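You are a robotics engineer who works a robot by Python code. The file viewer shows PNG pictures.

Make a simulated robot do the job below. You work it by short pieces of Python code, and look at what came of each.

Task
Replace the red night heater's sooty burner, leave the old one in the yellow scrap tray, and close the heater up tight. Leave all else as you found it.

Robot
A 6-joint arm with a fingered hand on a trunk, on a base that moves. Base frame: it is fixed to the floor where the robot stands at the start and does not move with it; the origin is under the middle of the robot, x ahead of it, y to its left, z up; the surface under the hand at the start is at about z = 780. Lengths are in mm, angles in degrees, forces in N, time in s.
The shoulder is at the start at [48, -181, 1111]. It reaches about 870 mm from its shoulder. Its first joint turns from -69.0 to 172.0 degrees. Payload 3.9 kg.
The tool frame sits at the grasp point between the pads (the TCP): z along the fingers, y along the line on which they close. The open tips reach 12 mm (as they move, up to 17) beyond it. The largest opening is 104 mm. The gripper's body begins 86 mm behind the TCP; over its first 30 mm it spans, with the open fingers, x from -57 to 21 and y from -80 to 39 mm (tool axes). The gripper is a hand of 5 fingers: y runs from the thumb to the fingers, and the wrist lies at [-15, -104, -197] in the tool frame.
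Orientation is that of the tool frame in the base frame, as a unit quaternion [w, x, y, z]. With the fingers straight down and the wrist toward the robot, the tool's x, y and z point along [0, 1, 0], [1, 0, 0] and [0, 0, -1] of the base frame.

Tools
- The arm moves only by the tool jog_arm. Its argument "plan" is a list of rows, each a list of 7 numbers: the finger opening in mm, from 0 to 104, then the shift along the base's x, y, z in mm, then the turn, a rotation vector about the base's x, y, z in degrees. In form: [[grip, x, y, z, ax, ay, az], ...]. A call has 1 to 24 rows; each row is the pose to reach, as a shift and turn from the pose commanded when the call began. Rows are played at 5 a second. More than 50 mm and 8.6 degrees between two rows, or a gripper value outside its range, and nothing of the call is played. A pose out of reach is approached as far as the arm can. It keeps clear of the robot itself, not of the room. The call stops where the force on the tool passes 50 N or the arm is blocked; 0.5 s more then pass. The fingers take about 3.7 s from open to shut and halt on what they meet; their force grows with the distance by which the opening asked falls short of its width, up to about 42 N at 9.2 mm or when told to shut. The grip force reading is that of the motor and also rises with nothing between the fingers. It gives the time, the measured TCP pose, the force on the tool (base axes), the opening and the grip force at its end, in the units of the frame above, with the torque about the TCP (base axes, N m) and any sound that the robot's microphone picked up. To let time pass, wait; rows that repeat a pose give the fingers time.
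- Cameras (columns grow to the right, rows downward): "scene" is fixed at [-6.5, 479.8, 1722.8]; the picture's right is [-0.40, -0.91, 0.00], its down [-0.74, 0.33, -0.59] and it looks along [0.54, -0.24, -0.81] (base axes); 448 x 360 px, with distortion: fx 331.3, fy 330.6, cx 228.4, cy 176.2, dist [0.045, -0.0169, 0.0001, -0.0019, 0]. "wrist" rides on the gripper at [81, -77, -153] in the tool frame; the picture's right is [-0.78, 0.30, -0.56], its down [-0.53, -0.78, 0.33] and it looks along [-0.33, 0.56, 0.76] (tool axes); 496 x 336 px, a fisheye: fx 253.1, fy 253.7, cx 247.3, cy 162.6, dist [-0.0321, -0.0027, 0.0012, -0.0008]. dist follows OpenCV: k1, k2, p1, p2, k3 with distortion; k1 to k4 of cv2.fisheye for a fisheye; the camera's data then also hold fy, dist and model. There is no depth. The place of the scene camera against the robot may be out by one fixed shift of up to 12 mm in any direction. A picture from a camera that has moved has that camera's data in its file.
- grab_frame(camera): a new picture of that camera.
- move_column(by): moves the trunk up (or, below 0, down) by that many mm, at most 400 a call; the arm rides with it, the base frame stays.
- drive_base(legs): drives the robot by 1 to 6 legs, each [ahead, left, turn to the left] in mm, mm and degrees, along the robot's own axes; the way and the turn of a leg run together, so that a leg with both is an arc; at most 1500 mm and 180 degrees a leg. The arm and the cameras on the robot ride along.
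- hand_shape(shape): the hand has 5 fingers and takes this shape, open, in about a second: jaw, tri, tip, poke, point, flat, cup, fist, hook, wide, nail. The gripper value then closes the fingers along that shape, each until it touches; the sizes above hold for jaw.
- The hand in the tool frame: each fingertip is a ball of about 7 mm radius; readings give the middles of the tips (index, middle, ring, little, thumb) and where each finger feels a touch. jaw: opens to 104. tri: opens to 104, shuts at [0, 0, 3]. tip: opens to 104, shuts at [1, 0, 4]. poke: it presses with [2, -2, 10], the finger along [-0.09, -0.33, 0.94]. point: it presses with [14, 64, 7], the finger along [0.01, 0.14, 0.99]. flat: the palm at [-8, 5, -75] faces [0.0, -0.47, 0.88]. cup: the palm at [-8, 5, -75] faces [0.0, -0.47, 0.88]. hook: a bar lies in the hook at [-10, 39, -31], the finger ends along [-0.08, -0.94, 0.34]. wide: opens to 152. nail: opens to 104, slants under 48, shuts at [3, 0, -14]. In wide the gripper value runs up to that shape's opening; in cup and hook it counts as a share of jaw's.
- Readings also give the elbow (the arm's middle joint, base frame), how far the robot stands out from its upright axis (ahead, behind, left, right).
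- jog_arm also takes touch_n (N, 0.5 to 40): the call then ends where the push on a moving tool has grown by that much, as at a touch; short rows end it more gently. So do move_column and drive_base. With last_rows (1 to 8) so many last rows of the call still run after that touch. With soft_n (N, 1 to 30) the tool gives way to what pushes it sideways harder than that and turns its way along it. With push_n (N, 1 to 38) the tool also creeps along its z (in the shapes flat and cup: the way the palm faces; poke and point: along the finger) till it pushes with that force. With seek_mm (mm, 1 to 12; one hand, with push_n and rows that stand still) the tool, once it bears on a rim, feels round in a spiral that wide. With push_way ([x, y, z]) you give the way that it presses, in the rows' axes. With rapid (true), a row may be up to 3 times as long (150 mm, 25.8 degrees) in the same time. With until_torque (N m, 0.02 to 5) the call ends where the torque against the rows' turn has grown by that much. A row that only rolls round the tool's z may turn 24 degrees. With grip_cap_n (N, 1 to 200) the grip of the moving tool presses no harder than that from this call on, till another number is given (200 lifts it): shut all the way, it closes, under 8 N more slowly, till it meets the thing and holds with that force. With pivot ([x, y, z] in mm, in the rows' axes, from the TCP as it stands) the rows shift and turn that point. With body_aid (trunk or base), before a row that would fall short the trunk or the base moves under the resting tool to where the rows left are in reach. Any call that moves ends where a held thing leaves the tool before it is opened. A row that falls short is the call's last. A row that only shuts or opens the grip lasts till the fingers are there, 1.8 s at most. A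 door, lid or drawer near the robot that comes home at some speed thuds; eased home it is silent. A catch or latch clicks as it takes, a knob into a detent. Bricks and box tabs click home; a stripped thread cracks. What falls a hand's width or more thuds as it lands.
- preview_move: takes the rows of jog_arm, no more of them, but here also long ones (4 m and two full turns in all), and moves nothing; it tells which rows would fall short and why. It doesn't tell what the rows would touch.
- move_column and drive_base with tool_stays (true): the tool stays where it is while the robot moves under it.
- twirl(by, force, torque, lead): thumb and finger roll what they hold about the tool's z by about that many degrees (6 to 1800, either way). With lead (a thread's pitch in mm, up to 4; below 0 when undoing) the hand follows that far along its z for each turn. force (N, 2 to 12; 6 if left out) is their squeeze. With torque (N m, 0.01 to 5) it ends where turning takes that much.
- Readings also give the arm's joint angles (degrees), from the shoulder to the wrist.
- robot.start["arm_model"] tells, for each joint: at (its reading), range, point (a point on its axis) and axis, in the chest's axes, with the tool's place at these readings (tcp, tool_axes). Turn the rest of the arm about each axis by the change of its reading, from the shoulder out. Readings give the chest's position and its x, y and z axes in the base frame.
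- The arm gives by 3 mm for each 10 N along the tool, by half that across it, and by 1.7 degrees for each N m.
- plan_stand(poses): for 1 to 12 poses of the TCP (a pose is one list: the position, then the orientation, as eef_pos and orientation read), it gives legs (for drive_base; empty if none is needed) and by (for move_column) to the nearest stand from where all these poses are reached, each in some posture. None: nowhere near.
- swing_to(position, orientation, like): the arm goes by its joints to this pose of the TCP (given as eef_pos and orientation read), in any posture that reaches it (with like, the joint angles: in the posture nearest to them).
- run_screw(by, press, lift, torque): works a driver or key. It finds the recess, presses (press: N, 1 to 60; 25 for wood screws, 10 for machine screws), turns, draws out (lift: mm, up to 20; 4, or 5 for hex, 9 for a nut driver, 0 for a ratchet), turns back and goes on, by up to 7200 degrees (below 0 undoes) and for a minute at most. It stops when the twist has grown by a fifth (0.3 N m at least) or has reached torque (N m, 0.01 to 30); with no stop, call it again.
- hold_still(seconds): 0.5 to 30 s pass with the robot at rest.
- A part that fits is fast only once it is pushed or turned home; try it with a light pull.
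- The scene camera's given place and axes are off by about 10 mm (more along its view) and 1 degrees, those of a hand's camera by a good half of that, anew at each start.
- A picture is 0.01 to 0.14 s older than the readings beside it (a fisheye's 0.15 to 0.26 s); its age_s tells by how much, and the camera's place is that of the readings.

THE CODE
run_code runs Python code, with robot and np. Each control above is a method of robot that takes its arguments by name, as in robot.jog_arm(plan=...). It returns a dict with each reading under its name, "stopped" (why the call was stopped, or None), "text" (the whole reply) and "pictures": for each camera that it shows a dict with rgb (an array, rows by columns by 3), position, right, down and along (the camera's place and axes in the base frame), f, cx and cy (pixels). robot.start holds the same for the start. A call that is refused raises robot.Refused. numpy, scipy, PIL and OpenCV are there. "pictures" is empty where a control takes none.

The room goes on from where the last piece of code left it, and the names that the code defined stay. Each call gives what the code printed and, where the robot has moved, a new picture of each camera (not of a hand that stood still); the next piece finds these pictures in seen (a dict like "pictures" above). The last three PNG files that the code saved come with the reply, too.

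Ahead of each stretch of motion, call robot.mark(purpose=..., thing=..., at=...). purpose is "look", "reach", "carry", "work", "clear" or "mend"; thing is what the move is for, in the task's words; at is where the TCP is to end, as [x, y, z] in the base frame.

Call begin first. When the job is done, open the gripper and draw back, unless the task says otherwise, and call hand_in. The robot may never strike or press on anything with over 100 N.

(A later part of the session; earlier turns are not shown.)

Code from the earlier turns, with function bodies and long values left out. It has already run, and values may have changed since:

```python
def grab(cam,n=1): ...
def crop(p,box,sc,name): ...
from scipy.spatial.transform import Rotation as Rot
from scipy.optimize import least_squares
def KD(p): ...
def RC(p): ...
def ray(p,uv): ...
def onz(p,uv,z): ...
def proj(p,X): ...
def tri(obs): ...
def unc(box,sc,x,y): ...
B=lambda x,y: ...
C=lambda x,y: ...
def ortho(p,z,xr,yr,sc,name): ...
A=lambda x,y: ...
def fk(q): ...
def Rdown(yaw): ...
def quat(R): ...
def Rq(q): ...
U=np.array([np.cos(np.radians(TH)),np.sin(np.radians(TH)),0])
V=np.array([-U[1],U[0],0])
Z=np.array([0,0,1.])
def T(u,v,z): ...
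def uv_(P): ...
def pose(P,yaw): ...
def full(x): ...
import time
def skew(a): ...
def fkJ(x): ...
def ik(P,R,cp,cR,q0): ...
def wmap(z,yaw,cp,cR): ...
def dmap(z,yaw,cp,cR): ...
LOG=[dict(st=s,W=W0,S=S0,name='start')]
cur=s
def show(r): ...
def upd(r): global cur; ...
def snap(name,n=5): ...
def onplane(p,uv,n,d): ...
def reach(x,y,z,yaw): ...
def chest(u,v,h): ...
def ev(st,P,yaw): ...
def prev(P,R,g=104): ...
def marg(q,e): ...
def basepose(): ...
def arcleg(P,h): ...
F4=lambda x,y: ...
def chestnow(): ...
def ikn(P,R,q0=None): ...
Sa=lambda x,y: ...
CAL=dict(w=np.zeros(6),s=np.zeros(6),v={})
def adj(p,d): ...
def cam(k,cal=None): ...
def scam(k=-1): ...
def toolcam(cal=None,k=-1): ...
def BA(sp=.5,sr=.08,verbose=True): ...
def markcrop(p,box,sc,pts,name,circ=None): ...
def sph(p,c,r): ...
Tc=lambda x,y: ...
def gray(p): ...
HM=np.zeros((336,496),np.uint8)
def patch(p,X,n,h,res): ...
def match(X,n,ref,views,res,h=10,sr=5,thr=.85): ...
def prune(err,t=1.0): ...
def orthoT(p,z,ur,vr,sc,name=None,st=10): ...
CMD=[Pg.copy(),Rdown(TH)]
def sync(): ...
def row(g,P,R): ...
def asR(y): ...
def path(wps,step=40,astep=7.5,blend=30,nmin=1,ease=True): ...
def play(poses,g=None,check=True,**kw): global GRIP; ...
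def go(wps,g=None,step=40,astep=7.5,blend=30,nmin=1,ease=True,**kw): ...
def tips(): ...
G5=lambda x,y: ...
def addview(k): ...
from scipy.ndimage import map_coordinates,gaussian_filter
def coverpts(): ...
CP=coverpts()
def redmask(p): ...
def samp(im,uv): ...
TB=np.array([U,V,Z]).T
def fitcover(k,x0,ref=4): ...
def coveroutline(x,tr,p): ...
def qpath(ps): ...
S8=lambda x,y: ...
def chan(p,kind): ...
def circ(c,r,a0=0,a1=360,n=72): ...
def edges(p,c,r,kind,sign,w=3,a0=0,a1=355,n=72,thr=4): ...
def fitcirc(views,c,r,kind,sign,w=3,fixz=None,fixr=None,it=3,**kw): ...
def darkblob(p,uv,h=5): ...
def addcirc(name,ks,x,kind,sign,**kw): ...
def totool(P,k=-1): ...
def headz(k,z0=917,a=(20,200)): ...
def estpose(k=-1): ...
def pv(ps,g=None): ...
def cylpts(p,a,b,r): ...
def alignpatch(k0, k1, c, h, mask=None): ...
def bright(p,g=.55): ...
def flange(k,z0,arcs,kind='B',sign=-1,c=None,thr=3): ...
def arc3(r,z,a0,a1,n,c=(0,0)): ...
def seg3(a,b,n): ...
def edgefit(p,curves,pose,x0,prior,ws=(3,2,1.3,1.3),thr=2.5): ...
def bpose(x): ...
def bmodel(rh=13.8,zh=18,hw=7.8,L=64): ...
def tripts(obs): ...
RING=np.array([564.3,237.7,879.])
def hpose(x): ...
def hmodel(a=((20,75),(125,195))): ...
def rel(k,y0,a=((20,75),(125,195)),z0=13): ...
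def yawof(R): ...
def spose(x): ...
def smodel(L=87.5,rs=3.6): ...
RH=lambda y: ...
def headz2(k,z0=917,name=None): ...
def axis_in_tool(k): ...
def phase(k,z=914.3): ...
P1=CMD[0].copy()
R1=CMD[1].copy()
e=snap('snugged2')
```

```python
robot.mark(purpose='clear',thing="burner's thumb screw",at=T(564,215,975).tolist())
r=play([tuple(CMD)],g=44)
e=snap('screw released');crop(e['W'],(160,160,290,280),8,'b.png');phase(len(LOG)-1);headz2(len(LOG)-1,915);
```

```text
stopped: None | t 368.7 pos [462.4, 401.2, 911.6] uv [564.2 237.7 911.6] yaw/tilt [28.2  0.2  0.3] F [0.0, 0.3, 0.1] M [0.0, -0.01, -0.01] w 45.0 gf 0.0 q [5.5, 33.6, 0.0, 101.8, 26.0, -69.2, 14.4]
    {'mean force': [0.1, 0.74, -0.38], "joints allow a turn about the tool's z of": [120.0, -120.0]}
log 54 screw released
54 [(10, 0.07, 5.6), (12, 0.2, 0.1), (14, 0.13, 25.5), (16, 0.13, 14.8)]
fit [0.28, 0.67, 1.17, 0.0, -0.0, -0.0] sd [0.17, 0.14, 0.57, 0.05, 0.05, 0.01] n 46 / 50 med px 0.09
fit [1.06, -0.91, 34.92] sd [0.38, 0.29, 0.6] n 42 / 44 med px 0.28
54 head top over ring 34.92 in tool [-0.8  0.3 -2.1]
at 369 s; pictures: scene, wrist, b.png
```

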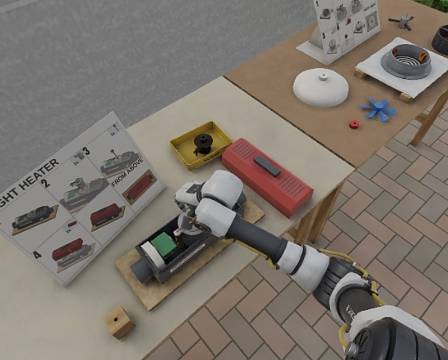

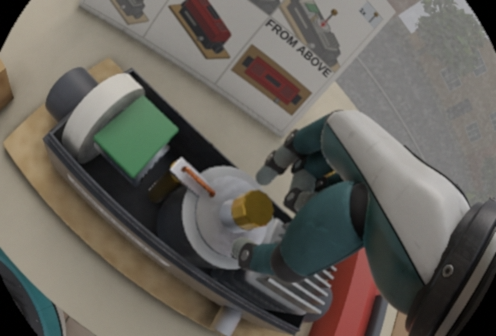

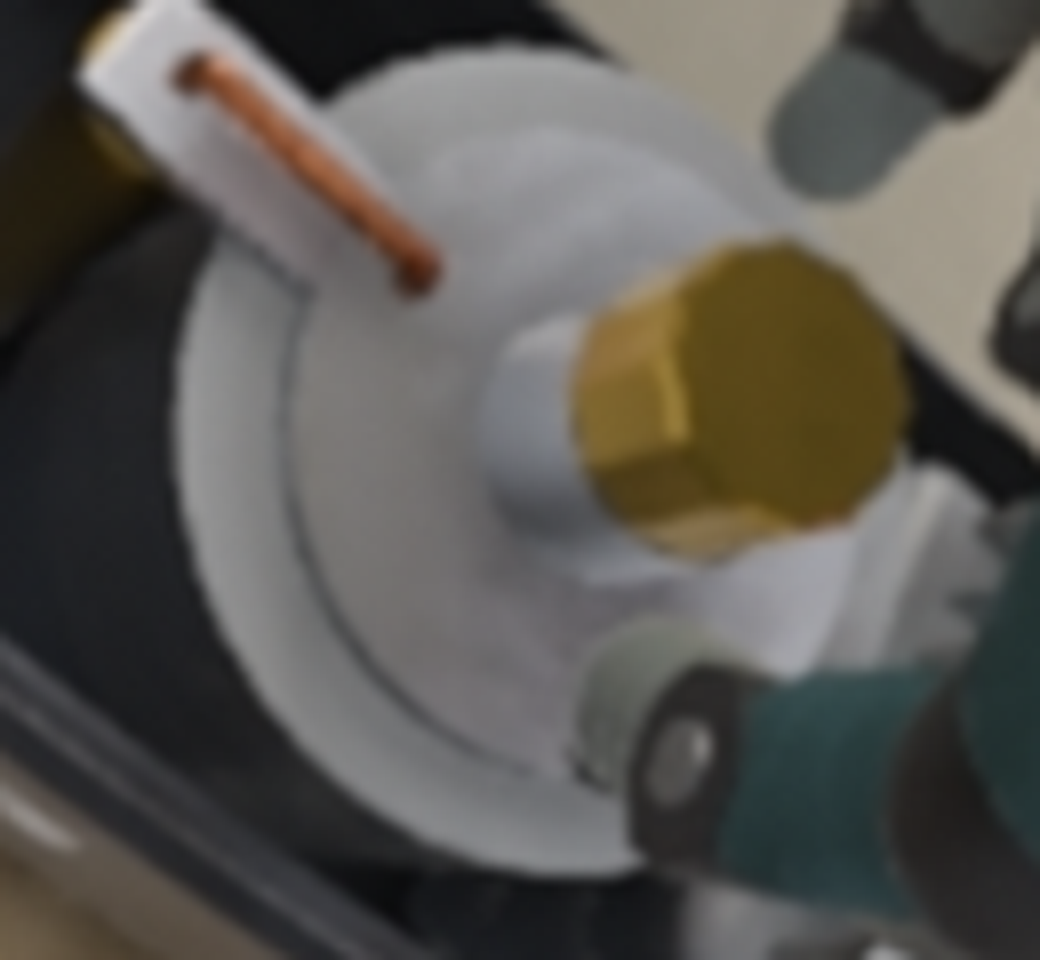

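```python
CMD[0],CMD[1]=estpose();y=yawof(CMD[1])
CC=T(564.3,248.0,929.5)
xp,tr=fitcover(10,[4,-319,-74,0,0,-88]);xp9,tr=fitcover(9,[4,-319,-74,0,0,-88])
r=go([(CMD[0]+Z*40,y),(T(564,205,978),-5)],step=32,blend=16)
e=snap('left tight screw');crop(e['W'],(40,90,340,336),4,'b.png')
yc=(xp[5]+xp9[5])/2;HC=CC+TB@((xp[:3]+xp9[:3])/2);Pg=HC+asR(yc)@np.array([2.3,0,0]);Pg[2]=866.3;print(uv_(Pg),yc)
robot.mark(purpose='reach',thing="heater's cover",at=Pg.tolist())
r=upd(robot.hand_shape(shape='jaw'));GRIP=104
r=go([(T(572,40,972),-58),(Pg+Z*70,yc+1),(Pg+Z*22,yc+1)],g=44,step=42,astep=8,blend=22)
e=snap('over parked cover');k=len(LOG)-1
x_,tr=fitcover(k,xp);print('handle in tool',totool(CC+TB@x_[:3],k))
markcrop(cam(k),(0,40,380,336),3,[],'a.png',coveroutline(x_,tr,cam(k)));
```

```text
cover pose (du,dv,dz, rot u,v,z) [7.68, -317.76, -75.21, 0.21, 0.2, -87.76] rms 0.17 3625
cover pose (du,dv,dz, rot u,v,z) [5.23, -316.29, -74.48, -0.76, -0.66, -87.92] rms 0.15 3417
stopped: None | t 370.1 pos [472.5, 368.8, 977.7] uv [563.7 203.8 977.7] yaw/tilt [13.5  0.1  0.1] F [1.3, -0.3, 0.1] M [0.03, 0.0, -0.06] w 44.4 gf 0.2 q [6.4, 40.5, 0.0, 108.6, 23.0, -78.9, 32.9]
    {"joints allow a turn about the tool's z of": [80.0, -110.0]}
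log 55 left tight screw
[573.1 -68.9 866.3] -87.83944547281155
stopped: None | t 371.0 pos [470.9, 369.9, 976.7] uv [562.5 205.3 976.7] yaw/tilt [12.9  0.   0. ] F [-0.1, -0.1, 0.2] M [-0.01, 0.0, 0.01] w 95.5 gf 0.0 q [6.4, 40.2, 0.0, 108.6, 22.5, -79.2, 33.2]
stopped: None | t 374.9 pos [566.0, 114.7, 890.5] uv [573.6 -66.8 890.5] yaw/tilt [-68.6   0.   -0.2] F [-0.4, -0.5, -0.3] M [0.0, -0.01, 0.01] w 44.1 gf 0.0 q [31.7, 39.6, 0.0, 42.7, -4.1, -75.5, 82.9]
    {"joints allow a turn about the tool's z of": [10.0, -100.0]}
log 56 over parked cover
cover pose (du,dv,dz, rot u,v,z) [5.92, -317.36, -74.53, -0.84, -0.51, -87.96] rms 0.13 3417
handle in tool [-3.7  2.1 34.5]
at 375 s; pictures: scene, wrist, b.png, a.png
```

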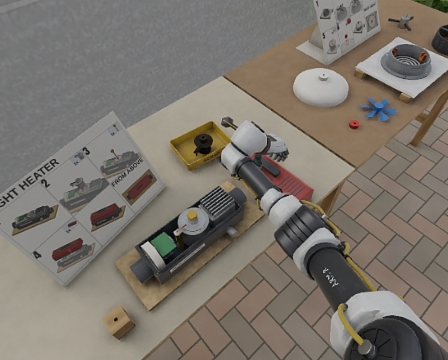

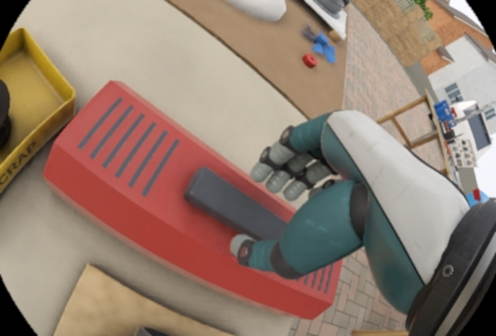

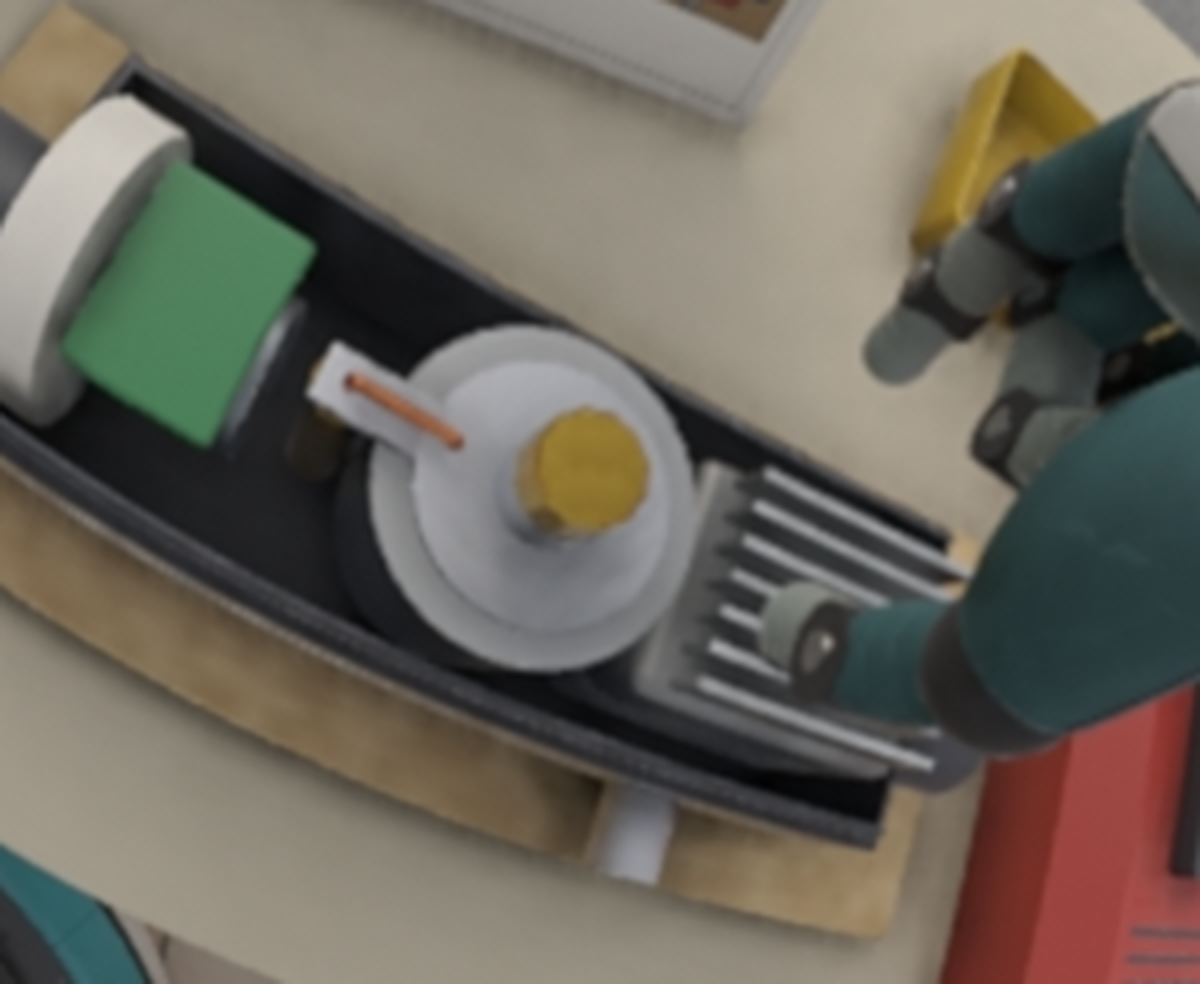

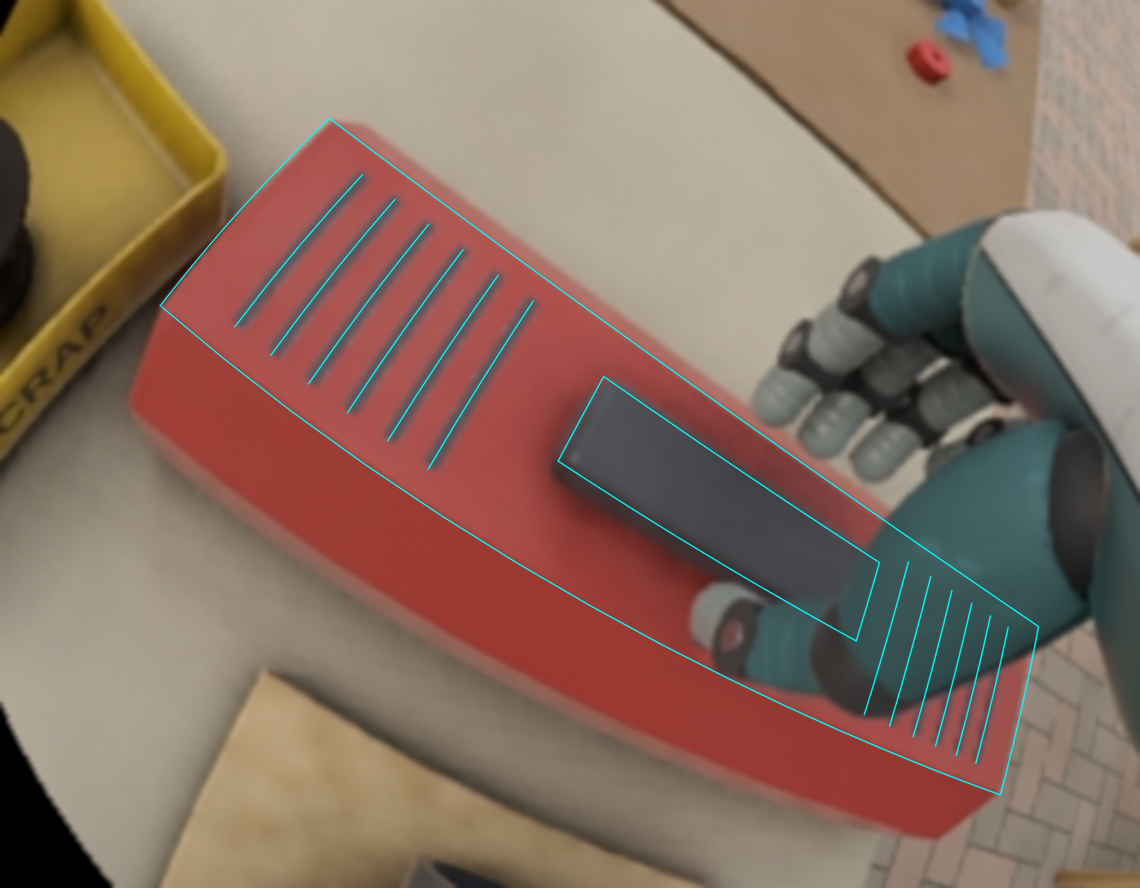

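```python
P1=CMD[0]+CMD[1]@np.array([-1.2,1.7,0]);y=yawof(CMD[1])
r=go([(P1-Z*8,y),(P1-Z*23,y)],step=9,blend=4,g=40)
r=play([tuple(CMD)]*2,g=0,grip_cap_n=200);print(cur['fingertips'])
e=snap('cover gripped');k=len(LOG)-1
x_,tr=fitcover(k,x_);print('handle in tool',totool(CC+TB@x_[:3],k))
```

```text
stopped: None | t 376.3 pos [564.4, 110.2, 865.1] uv [570.7 -70.6 865.1] yaw/tilt [-68.6  -0.1  -0.1] F [0.1, -0.5, 3.7] M [-0.06, -0.02, -0.01] w 41.6 gf 0.0 q [33.9, 38.2, 0.0, 35.0, -6.3, -69.6, 83.7]
    {'touch': [[10.4, 28.4, 12.4], None, None, None, None], "joints allow a turn about the tool's z of": [10.0, -90.0]}
stopped: None | t 378.3 pos [565.2, 110.5, 865.9] uv [571.6 -70.6 865.9] yaw/tilt [-68.3   0.   -0.1] F [-0.3, 1.7, 2.9] M [0.05, 0.0, 0.17] w 17.1 gf 41.9 q [33.9, 38.2, 0.0, 35.0, -6.2, -69.4, 83.5]
    {'mean force': [-0.07, -0.53, 2.64], 'touch': [[5.5, 12.2, 4.3], [-11.9, 11.6, 4.2], [-26.8, 9.6, -0.1], None, [1.0, -16.3, 1.7]], "joints allow a turn about the tool's z of": [10.0, -90.0]}
[[6.7, 15.1, 3.0], [-12.0, 15.3, 3.9], [-27.8, 15.5, 0.0], [-42.7, 11.6, -11.7], [0.4, -21.2, 2.0]]
log 57 cover gripped
cover pose (du,dv,dz, rot u,v,z) [7.13, -315.83, -74.12, -0.82, -0.6, -88.47] rms 0.15 3417
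handle in tool [-0.8 -3.2 10.4]
at 378 s; pictures: scene, wrist
```

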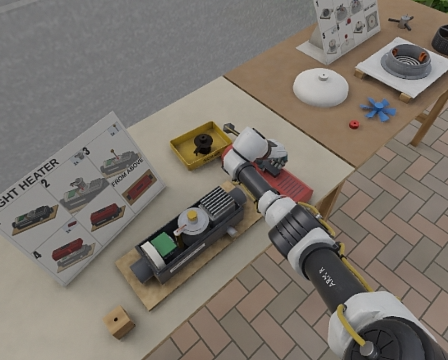

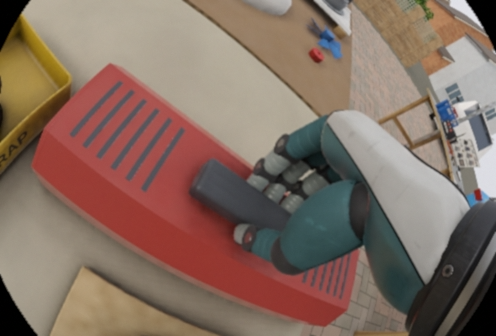

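```python
robot.mark(purpose='carry',thing="heater's cover",at=T(567,249,941).tolist())
y=yawof(CMD[1])
ps=[(CMD[0]+Z*4,CMD[1])]+path([(CMD[0]+Z*150,y),(T(580,130,1036),-48),(T(567,249,1034),3),(T(567,249,1012),3)],step=34,astep=7,blend=20);print(len(ps))
r=play(ps)
e=snap('cover hover');k=len(LOG)-1
x_,tr=fitcover(k,[0,0,72,0,0,0]);print('handle in tool',totool(CC+TB@x_[:3],k))
markcrop(cam(k),(0,40,380,336),3,[],'a.png',coveroutline(x_,tr,cam(k)));
```

```text
21
stopped: None | t 383.5 pos [460.6, 412.0, 1011.9] uv [ 565.8  248.5 1011.9] yaw/tilt [21.1  0.1 -0.1] F [0.2, 0.0, -2.8] M [-0.01, -0.02, 0.05] w 15.1 gf 42.5 q [13.2, 35.5, 0.0, 111.9, 23.9, -87.1, 24.5]
    {'touch': [[5.3, 12.3, 3.9], [-12.5, 10.3, 4.5], [-26.5, 10.6, -0.3], None, [-0.2, -16.5, 1.8]], "joints allow a turn about the tool's z of": [80.0, -100.0]}
log 58 cover hover
cover pose (du,dv,dz, rot u,v,z) [-1.84, -1.47, 78.31, -3.24, 0.56, -1.7] rms 0.15 3417
handle in tool [-1.7 -3.8  6.8]
at 384 s; pictures: scene, wrist, a.png
```

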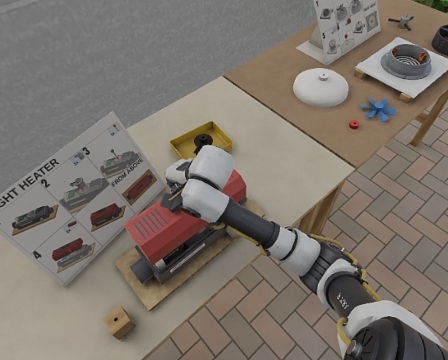

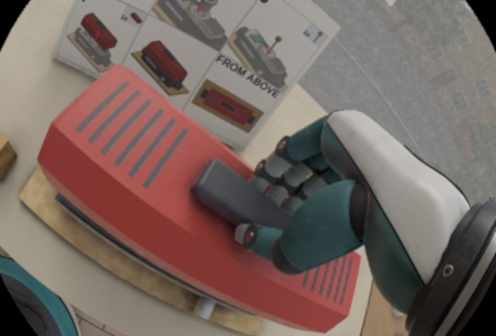

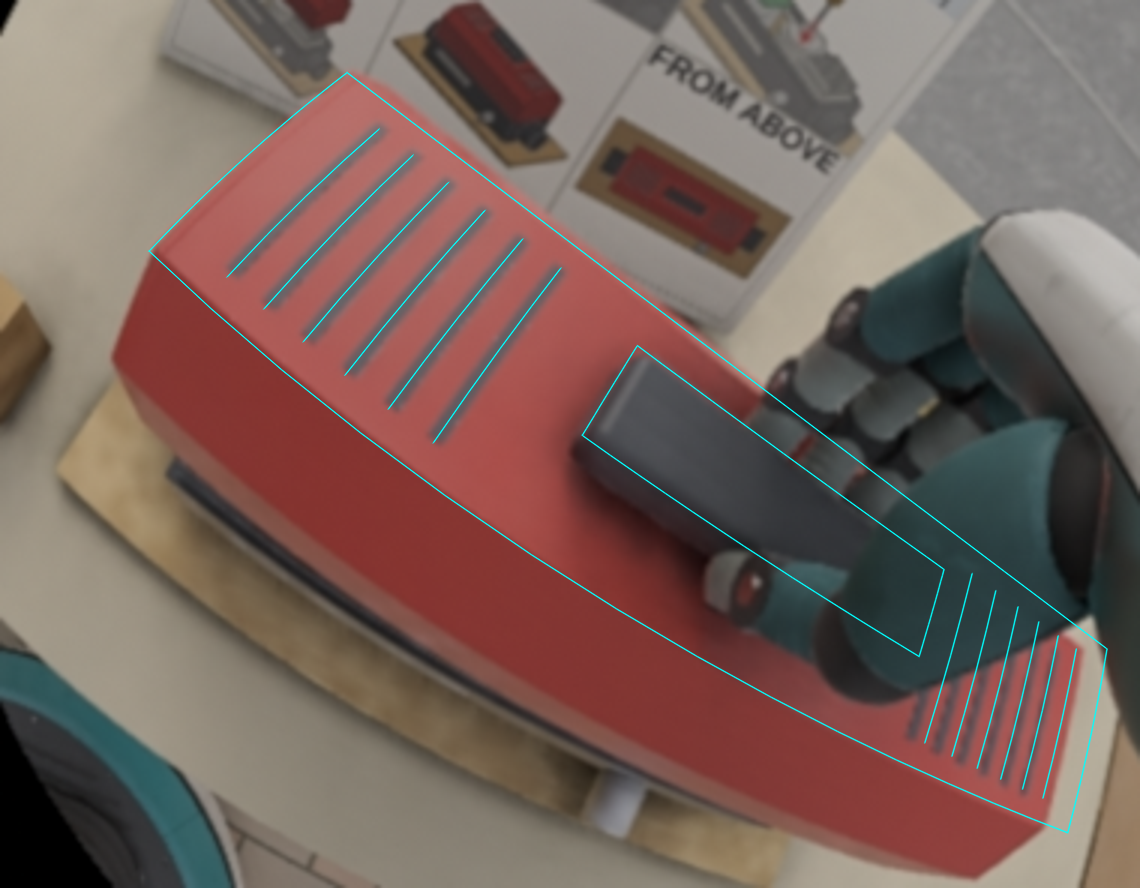

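```python
import io,contextlib
def fitcover(k,x0,ref=4,sgs=(1.2,.7)):
    pr,pk=cam(ref),cam(k);uv0=proj(pr,CC+CP)
    tr=lambda x,P:CC+TB@x[:3]+P@Rot.from_rotvec(TB@x[3:6],degrees=True).as_matrix().T
    x=np.array(x0,float);ok=(samp(redmask(pr).astype(float) if ref!=4 else HM.astype(float),uv0)<.1)&(samp(redmask(pk).astype(float),proj(pk,tr(x,CP)))<.1);P=CP[ok]
    for sg in sgs:
        a=samp(gaussian_filter(pr['rgb'][...,0].astype(float),sg*(.7 if ref==4 else 1)),uv0[ok]);a=(a-a.mean())/a.std();im=gaussian_filter(pk['rgb'][...,0].astype(float),sg)
        def f(x):
            b=samp(im,proj(pk,tr(x,P)));return (b-b.mean())/b.std()-a
        res=least_squares(lambda y:f(y-1000),x+1000,diff_step=5e-5);x=res.x-1000
    print('cover pose',np.round(x,2).tolist(),'rms',np.sqrt(np.mean(res.fun**2)).round(3),len(P));return x,tr
for kk in(6,7,55,58):addview(kk)
addcirc('ring',[(55,110,400)],np.r_[564,238,879,44],'g',-1)
err=BA(sp=1.,sr=.1,verbose=False);prune(err);print(np.round(CAL['w'],2).tolist(),[np.round(CAL['v'][i],2).tolist() for i in(6,58)])
def boardfit(k,name=None):
    cu=[seg3([474.3,455,790],[474.3,230,790],30)-RING,seg3([474.3,130,790],[474.3,45,790],8)-RING,seg3([480,468,790],[520,468,790],12)-RING]
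    return edgefit(cam(k),cu,hpose,np.zeros(6),[3,3,.3,.03,.03,.3],ws=(3,2,1.5))
for kk in(4,5,6,58):boardfit(kk)
for ref in(4,5,6): x_,tr=fitcover(58,[-2,-1,72,0,0,-2.2],ref)
markcrop(cam(58),(0,40,380,336),3,[],'a.png',coveroutline(x_,tr,cam(58))+boardfit(58)[1]);
```

```text
matched 9
matched 13
matched 10
matched 20
circle [563.7, 235.35, 879.0, 44.48] n [70] med 0.1
[-6.25, 2.8, 5.9, 0.18, 0.16, -0.57] [[-0.35, 0.25, 0.53, -0.05, -0.04, 0.05], [-0.33, -0.32, 1.24, -0.02, -0.02, 0.03]]
fit [0.17, -0.95, -0.0, -0.0, -0.0, -0.17] sd [0.16, 0.26, 0.3, 0.03, 0.03, 0.06] n 50 / 50 med px 0.1
fit [0.61, -0.82, -0.0, -0.0, -0.0, -0.11] sd [0.13, 0.25, 0.3, 0.03, 0.03, 0.05] n 50 / 50 med px 0.1
fit [0.11, -1.1, -0.0, -0.0, -0.0, -0.01] sd [0.14, 0.25, 0.3, 0.03, 0.03, 0.06] n 47 / 50 med px 0.09
fit [-0.03, -0.81, -0.0, -0.0, -0.0, -0.15] sd [0.14, 0.26, 0.3, 0.03, 0.03, 0.06] n 50 / 50 med px 0.09
cover pose [-0.59, -1.29, 72.87, -1.47, 0.07, -1.77] rms 0.134 3413
cover pose [-0.41, -1.08, 72.69, -1.25, 1.14, -1.67] rms 0.297 4376
cover pose [-0.16, -0.65, 71.89, -1.2, 0.97, -1.86] rms 0.112 4845
fit [-0.03, -0.81, -0.0, -0.0, -0.0, -0.15] sd [0.14, 0.26, 0.3, 0.03, 0.03, 0.06] n 50 / 50 med px 0.09
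at 384 s; pictures: a.png
```

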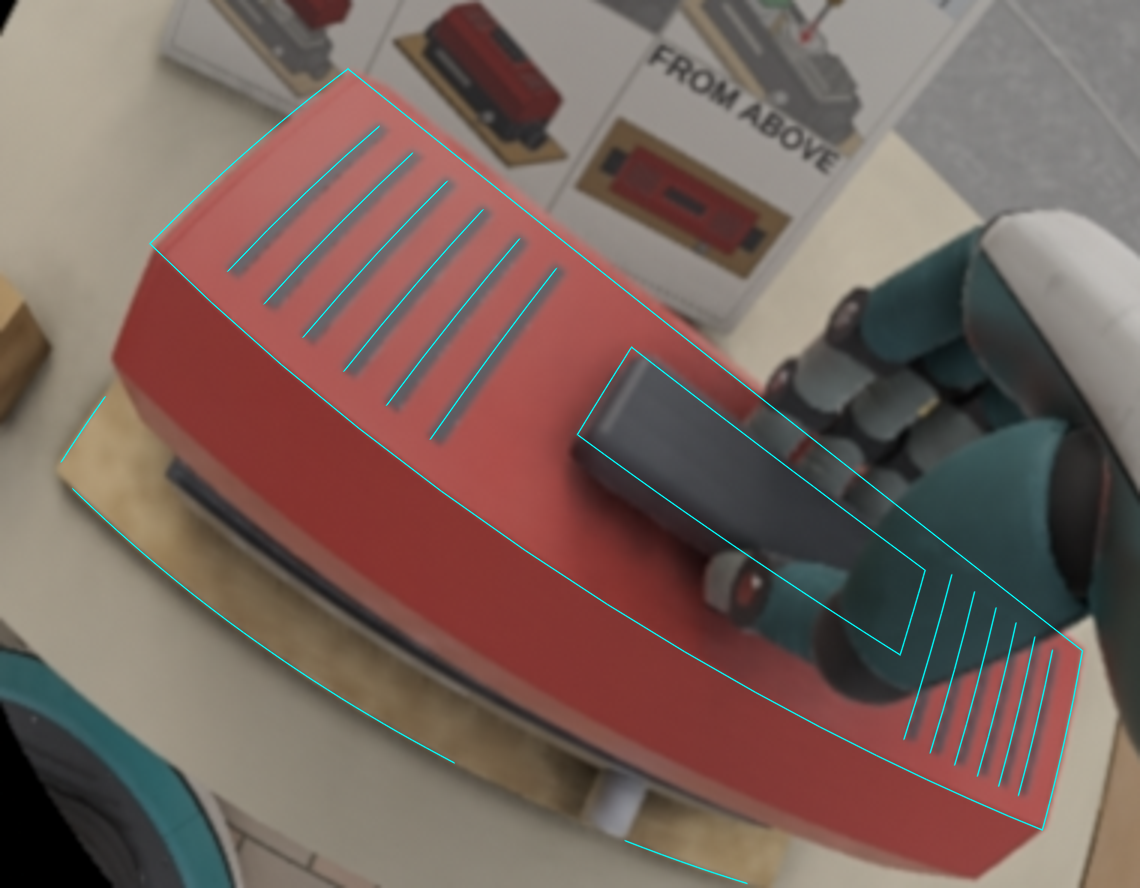

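```python
def covertarget(x,dz):
    Rc=Rot.from_rotvec(TB@x[3:6],degrees=True).as_matrix();c=CC+TB@x[:3]
    tcp=cam(-1)['position']-RC(cam(-1))@RC(toolcam()).T@toolcam()['position']
    new=CC+Z*dz+Rc.T@(tcp-c);return CMD[0]+(new-tcp),Rc.T@CMD[1]
Pn,Rn=covertarget(x_,20)
r=go([(Pn+Z*35,Rn),(Pn,Rn)],step=11,blend=6)
e=snap('cover near');k=len(LOG)-1;addview(k);err=BA(sp=1.,sr=.1,verbose=False);boardfit(6);boardfit(k)
x_,tr=fitcover(k,[0,0,20,0,0,0],6,(2,1.2,.7));fitcover(k,x_,4)
markcrop(cam(k),(0,40,380,336),3,[],'a.png',coveroutline(x_,tr,cam(k)));crop(e['S'],(105,160,275,320),6,'b.png')
```

```text
stopped: None | t 385.4 pos [460.8, 412.9, 958.5] uv [566.3 249.3 958.5] yaw/tilt [23.  -0.9  1. ] F [-1.1, 0.4, -3.0] M [0.02, 0.01, 0.03] w 15.6 gf 41.8 q [8.2, 33.3, 0.0, 107.6, 22.6, -76.8, 21.8]
    {'touch': [[5.5, 11.0, 3.9], [-8.7, 11.6, 3.8], [-27.8, 11.4, 1.3], [-46.2, 12.1, -4.7], [-2.3, -17.1, 2.9]], "joints allow a turn about the tool's z of": [100.0, -100.0]}
log 59 cover near
matched 14
fit [0.05, -1.1, -0.0, -0.0, -0.0, -0.01] sd [0.14, 0.25, 0.3, 0.03, 0.03, 0.06] n 47 / 50 med px 0.09
fit [-0.29, -0.57, -0.0, -0.0, -0.0, -0.17] sd [0.19, 0.27, 0.3, 0.03, 0.03, 0.09] n 44 / 50 med px 0.1
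cover pose [-0.16, 0.6, 17.62, 1.06, 0.04, 5.54] rms 0.137 4842
cover pose [-0.22, -0.04, 18.29, 0.87, -0.81, 5.69] rms 0.132 3413
at 385 s; pictures: scene, wrist, a.png, b.png
```

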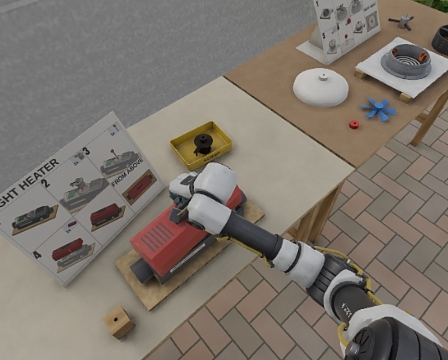

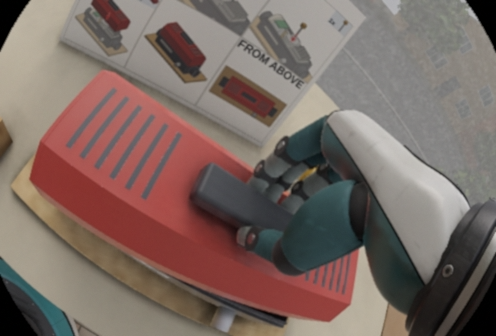

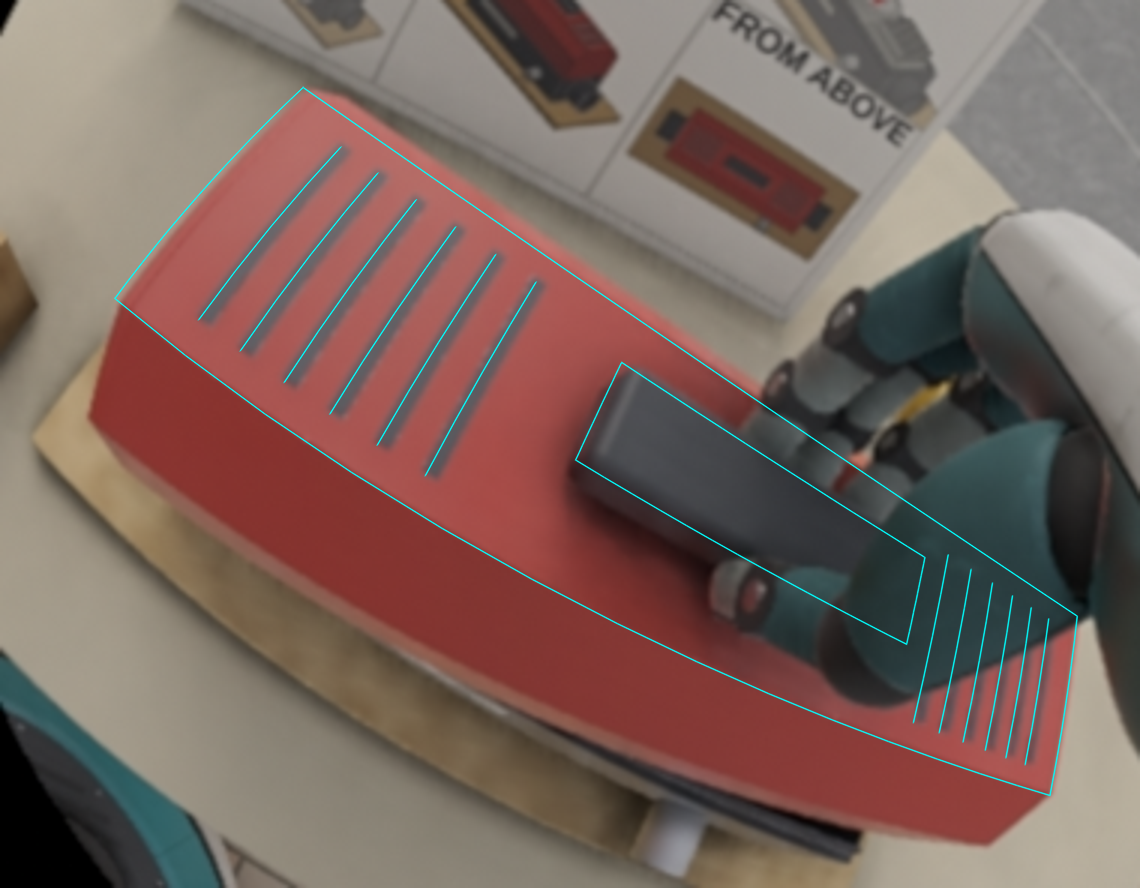

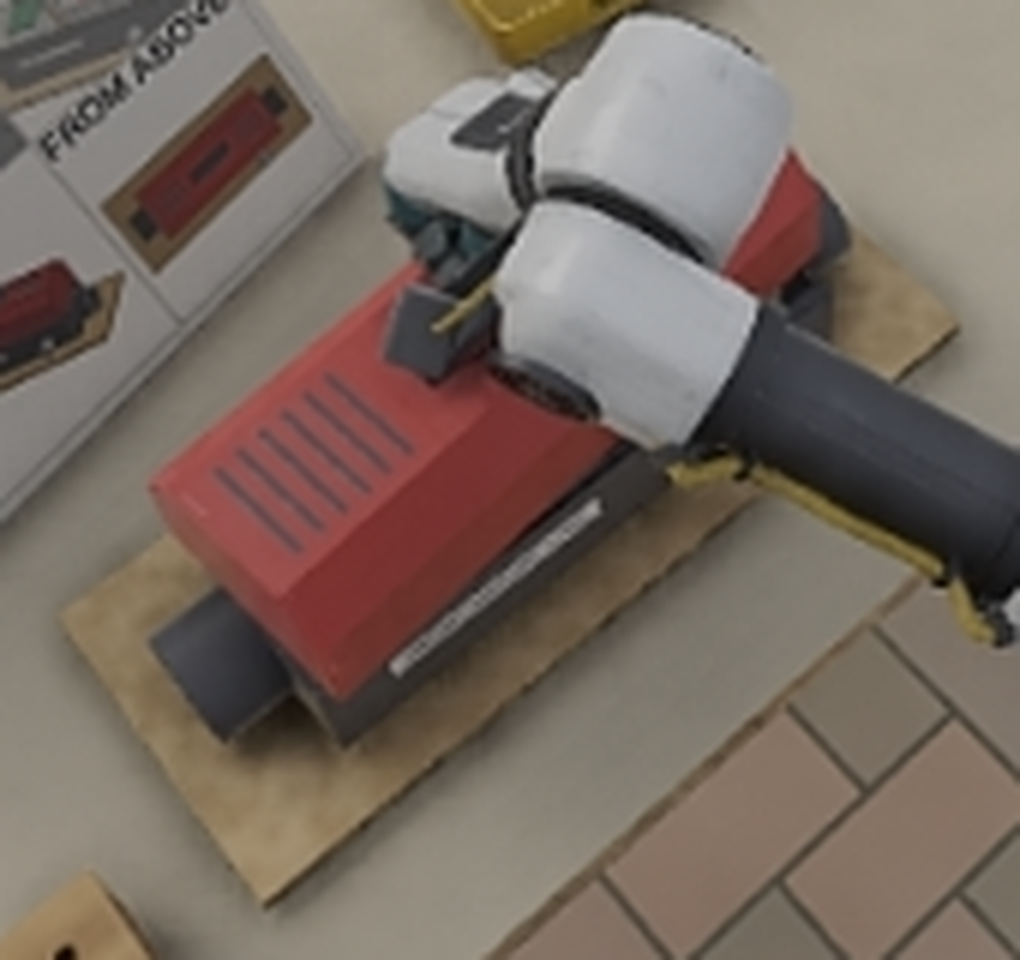

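```python
def quick(x0,n=1):
    LOG.append(dict(st={k:v for k,v in cur.items() if k!='pictures'},W=grab('wrist',n),S=None,name='tmp'));CAL['v'][len(LOG)-1]=CAL['v'].get(len(LOG)-2,np.zeros(6))
    x,_=fitcover(len(LOG)-1,x0,6,(2,1.2,.7));CAL['v'].pop(len(LOG)-1);LOG.pop();return x
for i in range(4):
    quick(x_);time.sleep(.3)
print(robot.grab_frame(camera='wrist')['text'])
```

```text
cover pose [0.17, 0.65, 17.55, 1.03, 0.02, 5.64] rms 0.104 4709
cover pose [0.16, 0.65, 17.55, 1.03, 0.02, 5.64] rms 0.102 4710
cover pose [0.17, 0.66, 17.54, 1.02, 0.02, 5.64] rms 0.103 4711
cover pose [0.17, 0.66, 17.54, 1.02, 0.01, 5.64] rms 0.103 4705
taken
at 385 s; pictures: none, as the robot has not moved
```

```python
x_[5]=5.7;x_[:2]-=[-.3,.4]
Pn,Rn=covertarget(x_,12)
r=go([(Pn+Z*4,Rn),(Pn,Rn)],step=2.5,astep=1.5,blend=1,ease=False)
def covercheck(name,x0):
    e=snap(name);k=len(LOG)-1;addview(k);BA(sp=1.,sr=.1,verbose=False)
    with contextlib.redirect_stdout(io.StringIO()): b0=boardfit(6)[0];b1=boardfit(k)[0]
    x,tr=fitcover(k,x0,6,(2,1.2,.7));x,tr=fitcover(k,x,6)
    markcrop(cam(k),(0,40,380,336),3,[],'a.png',[]);crop(e['S'],(105,160,275,320),6,'b.png')
    x=x-(b1-b0)*[1,1,0,0,0,.5];print('rel. to housing',np.round(x,2).tolist());return x
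x_=covercheck('cover nearer',[0,0,12,0,0,0])
```

```text
stopped: None | t 387.0 pos [461.2, 412.5, 954.6] uv [566.5 248.8 954.6] yaw/tilt [17.7 -1.   0.2] F [0.0, 0.1, -2.7] M [-0.01, -0.02, -0.01] w 15.6 gf 42.1 q [8.8, 30.0, 0.0, 106.9, 16.0, -78.5, 25.0]
    {'touch': [[6.0, 11.0, 4.3], [-9.9, 11.0, 3.8], [-28.0, 10.7, 1.1], [-45.6, 9.3, -5.2], [-1.2, -17.0, 2.4]], "joints allow a turn about the tool's z of": [100.0, -110.0]}
log 60 cover nearer
matched 11
cover pose [-0.01, -0.61, 13.52, -0.16, -0.26, -1.81] rms 0.091 4683
cover pose [-0.02, -0.61, 13.52, -0.15, -0.23, -1.81] rms 0.096 4838
rel. to housing [-0.05, -1.09, 13.52, -0.15, -0.23, -1.76]
at 387 s; pictures: scene, wrist, a.png, b.png
```

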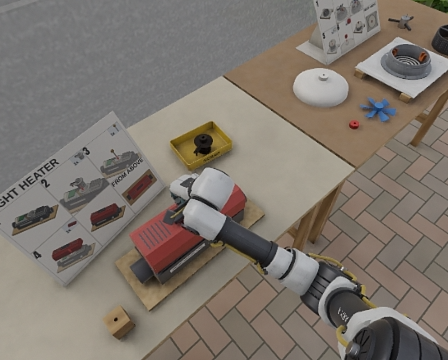

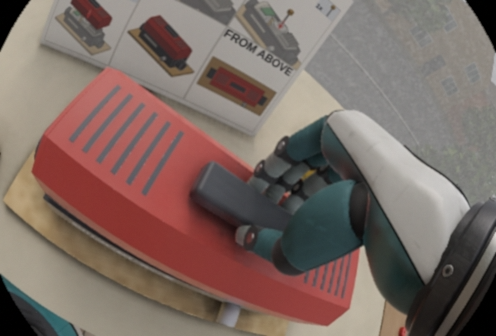

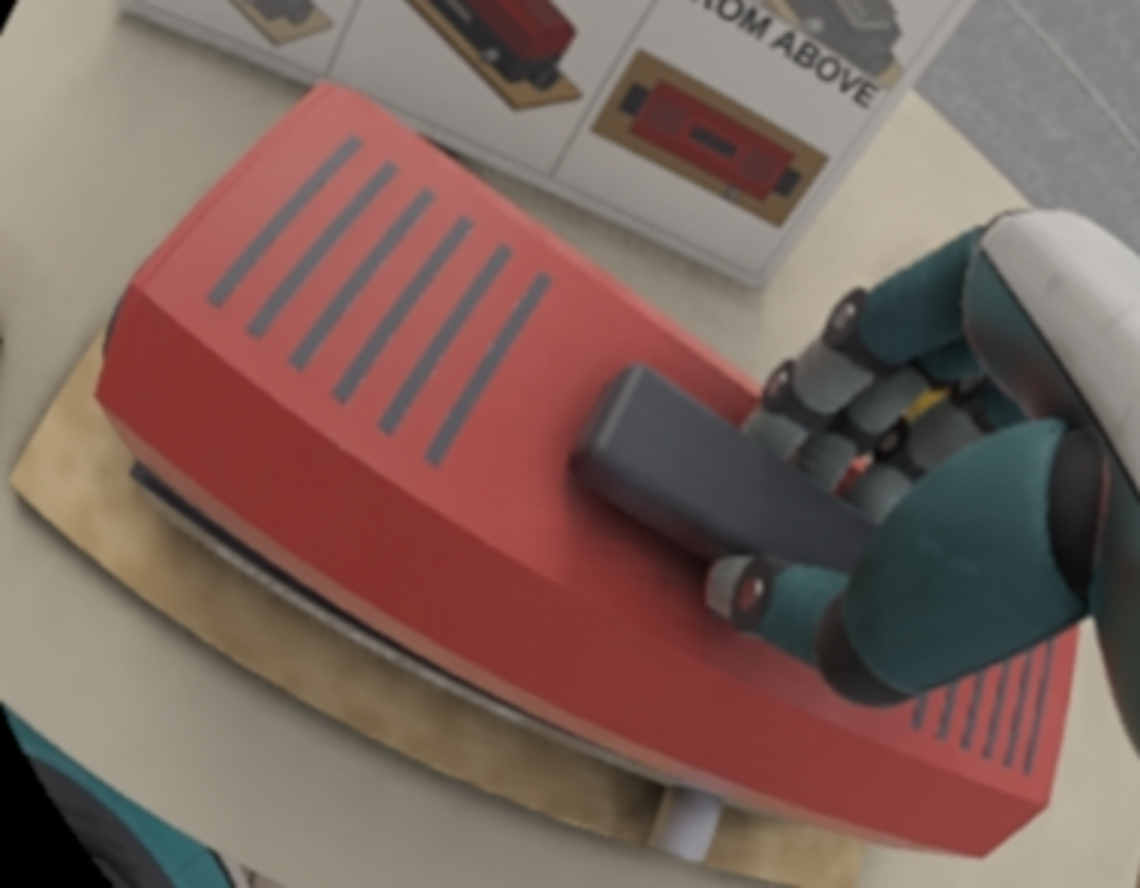

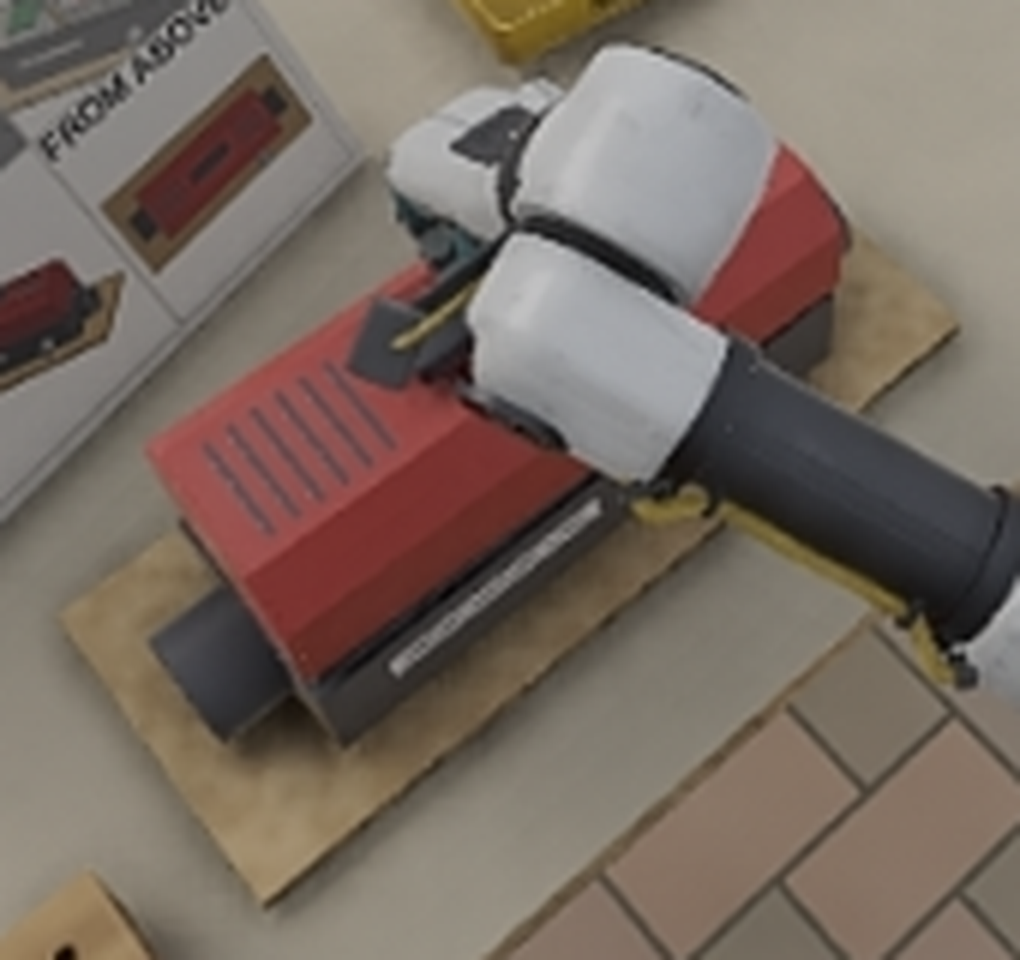

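```python
Pn,Rn=covertarget(x_,0)
r=play([(Pn+Z*z,Rn) for z in(11.5,9,6,3,0.5,-1.5)],touch_n=6)
x_=covercheck('cover touch',[0,0,cur['eef_pos'][2]-941,0,0,0])
```

```text
stopped: None | t 388.4 pos [460.4, 413.3, 941.5] uv [566.  249.8 941.5] yaw/tilt [19.2 -0.9  0.1] F [-1.3, 0.1, 1.2] M [0.02, 0.06, 0.08] w 15.5 gf 42.2 q [8.0, 29.6, 0.0, 105.6, 16.5, -76.2, 23.3]
    {'touch': [[6.0, 11.0, 4.4], [-9.4, 10.8, 3.6], [-27.8, 9.3, 0.2], None, [-0.1, -17.0, 2.0]], "joints allow a turn about the tool's z of": [100.0, -110.0]}
log 61 cover touch
matched 9
cover pose [-0.05, 1.09, 0.56, -0.07, -0.14, -0.39] rms 0.084 4842
cover pose [-0.05, 1.09, 0.56, -0.07, -0.14, -0.39] rms 0.084 4842
rel. to housing [-0.36, 0.81, 0.56, -0.07, -0.14, -0.31]
at 388 s; pictures: scene, wrist, a.png, b.png
```

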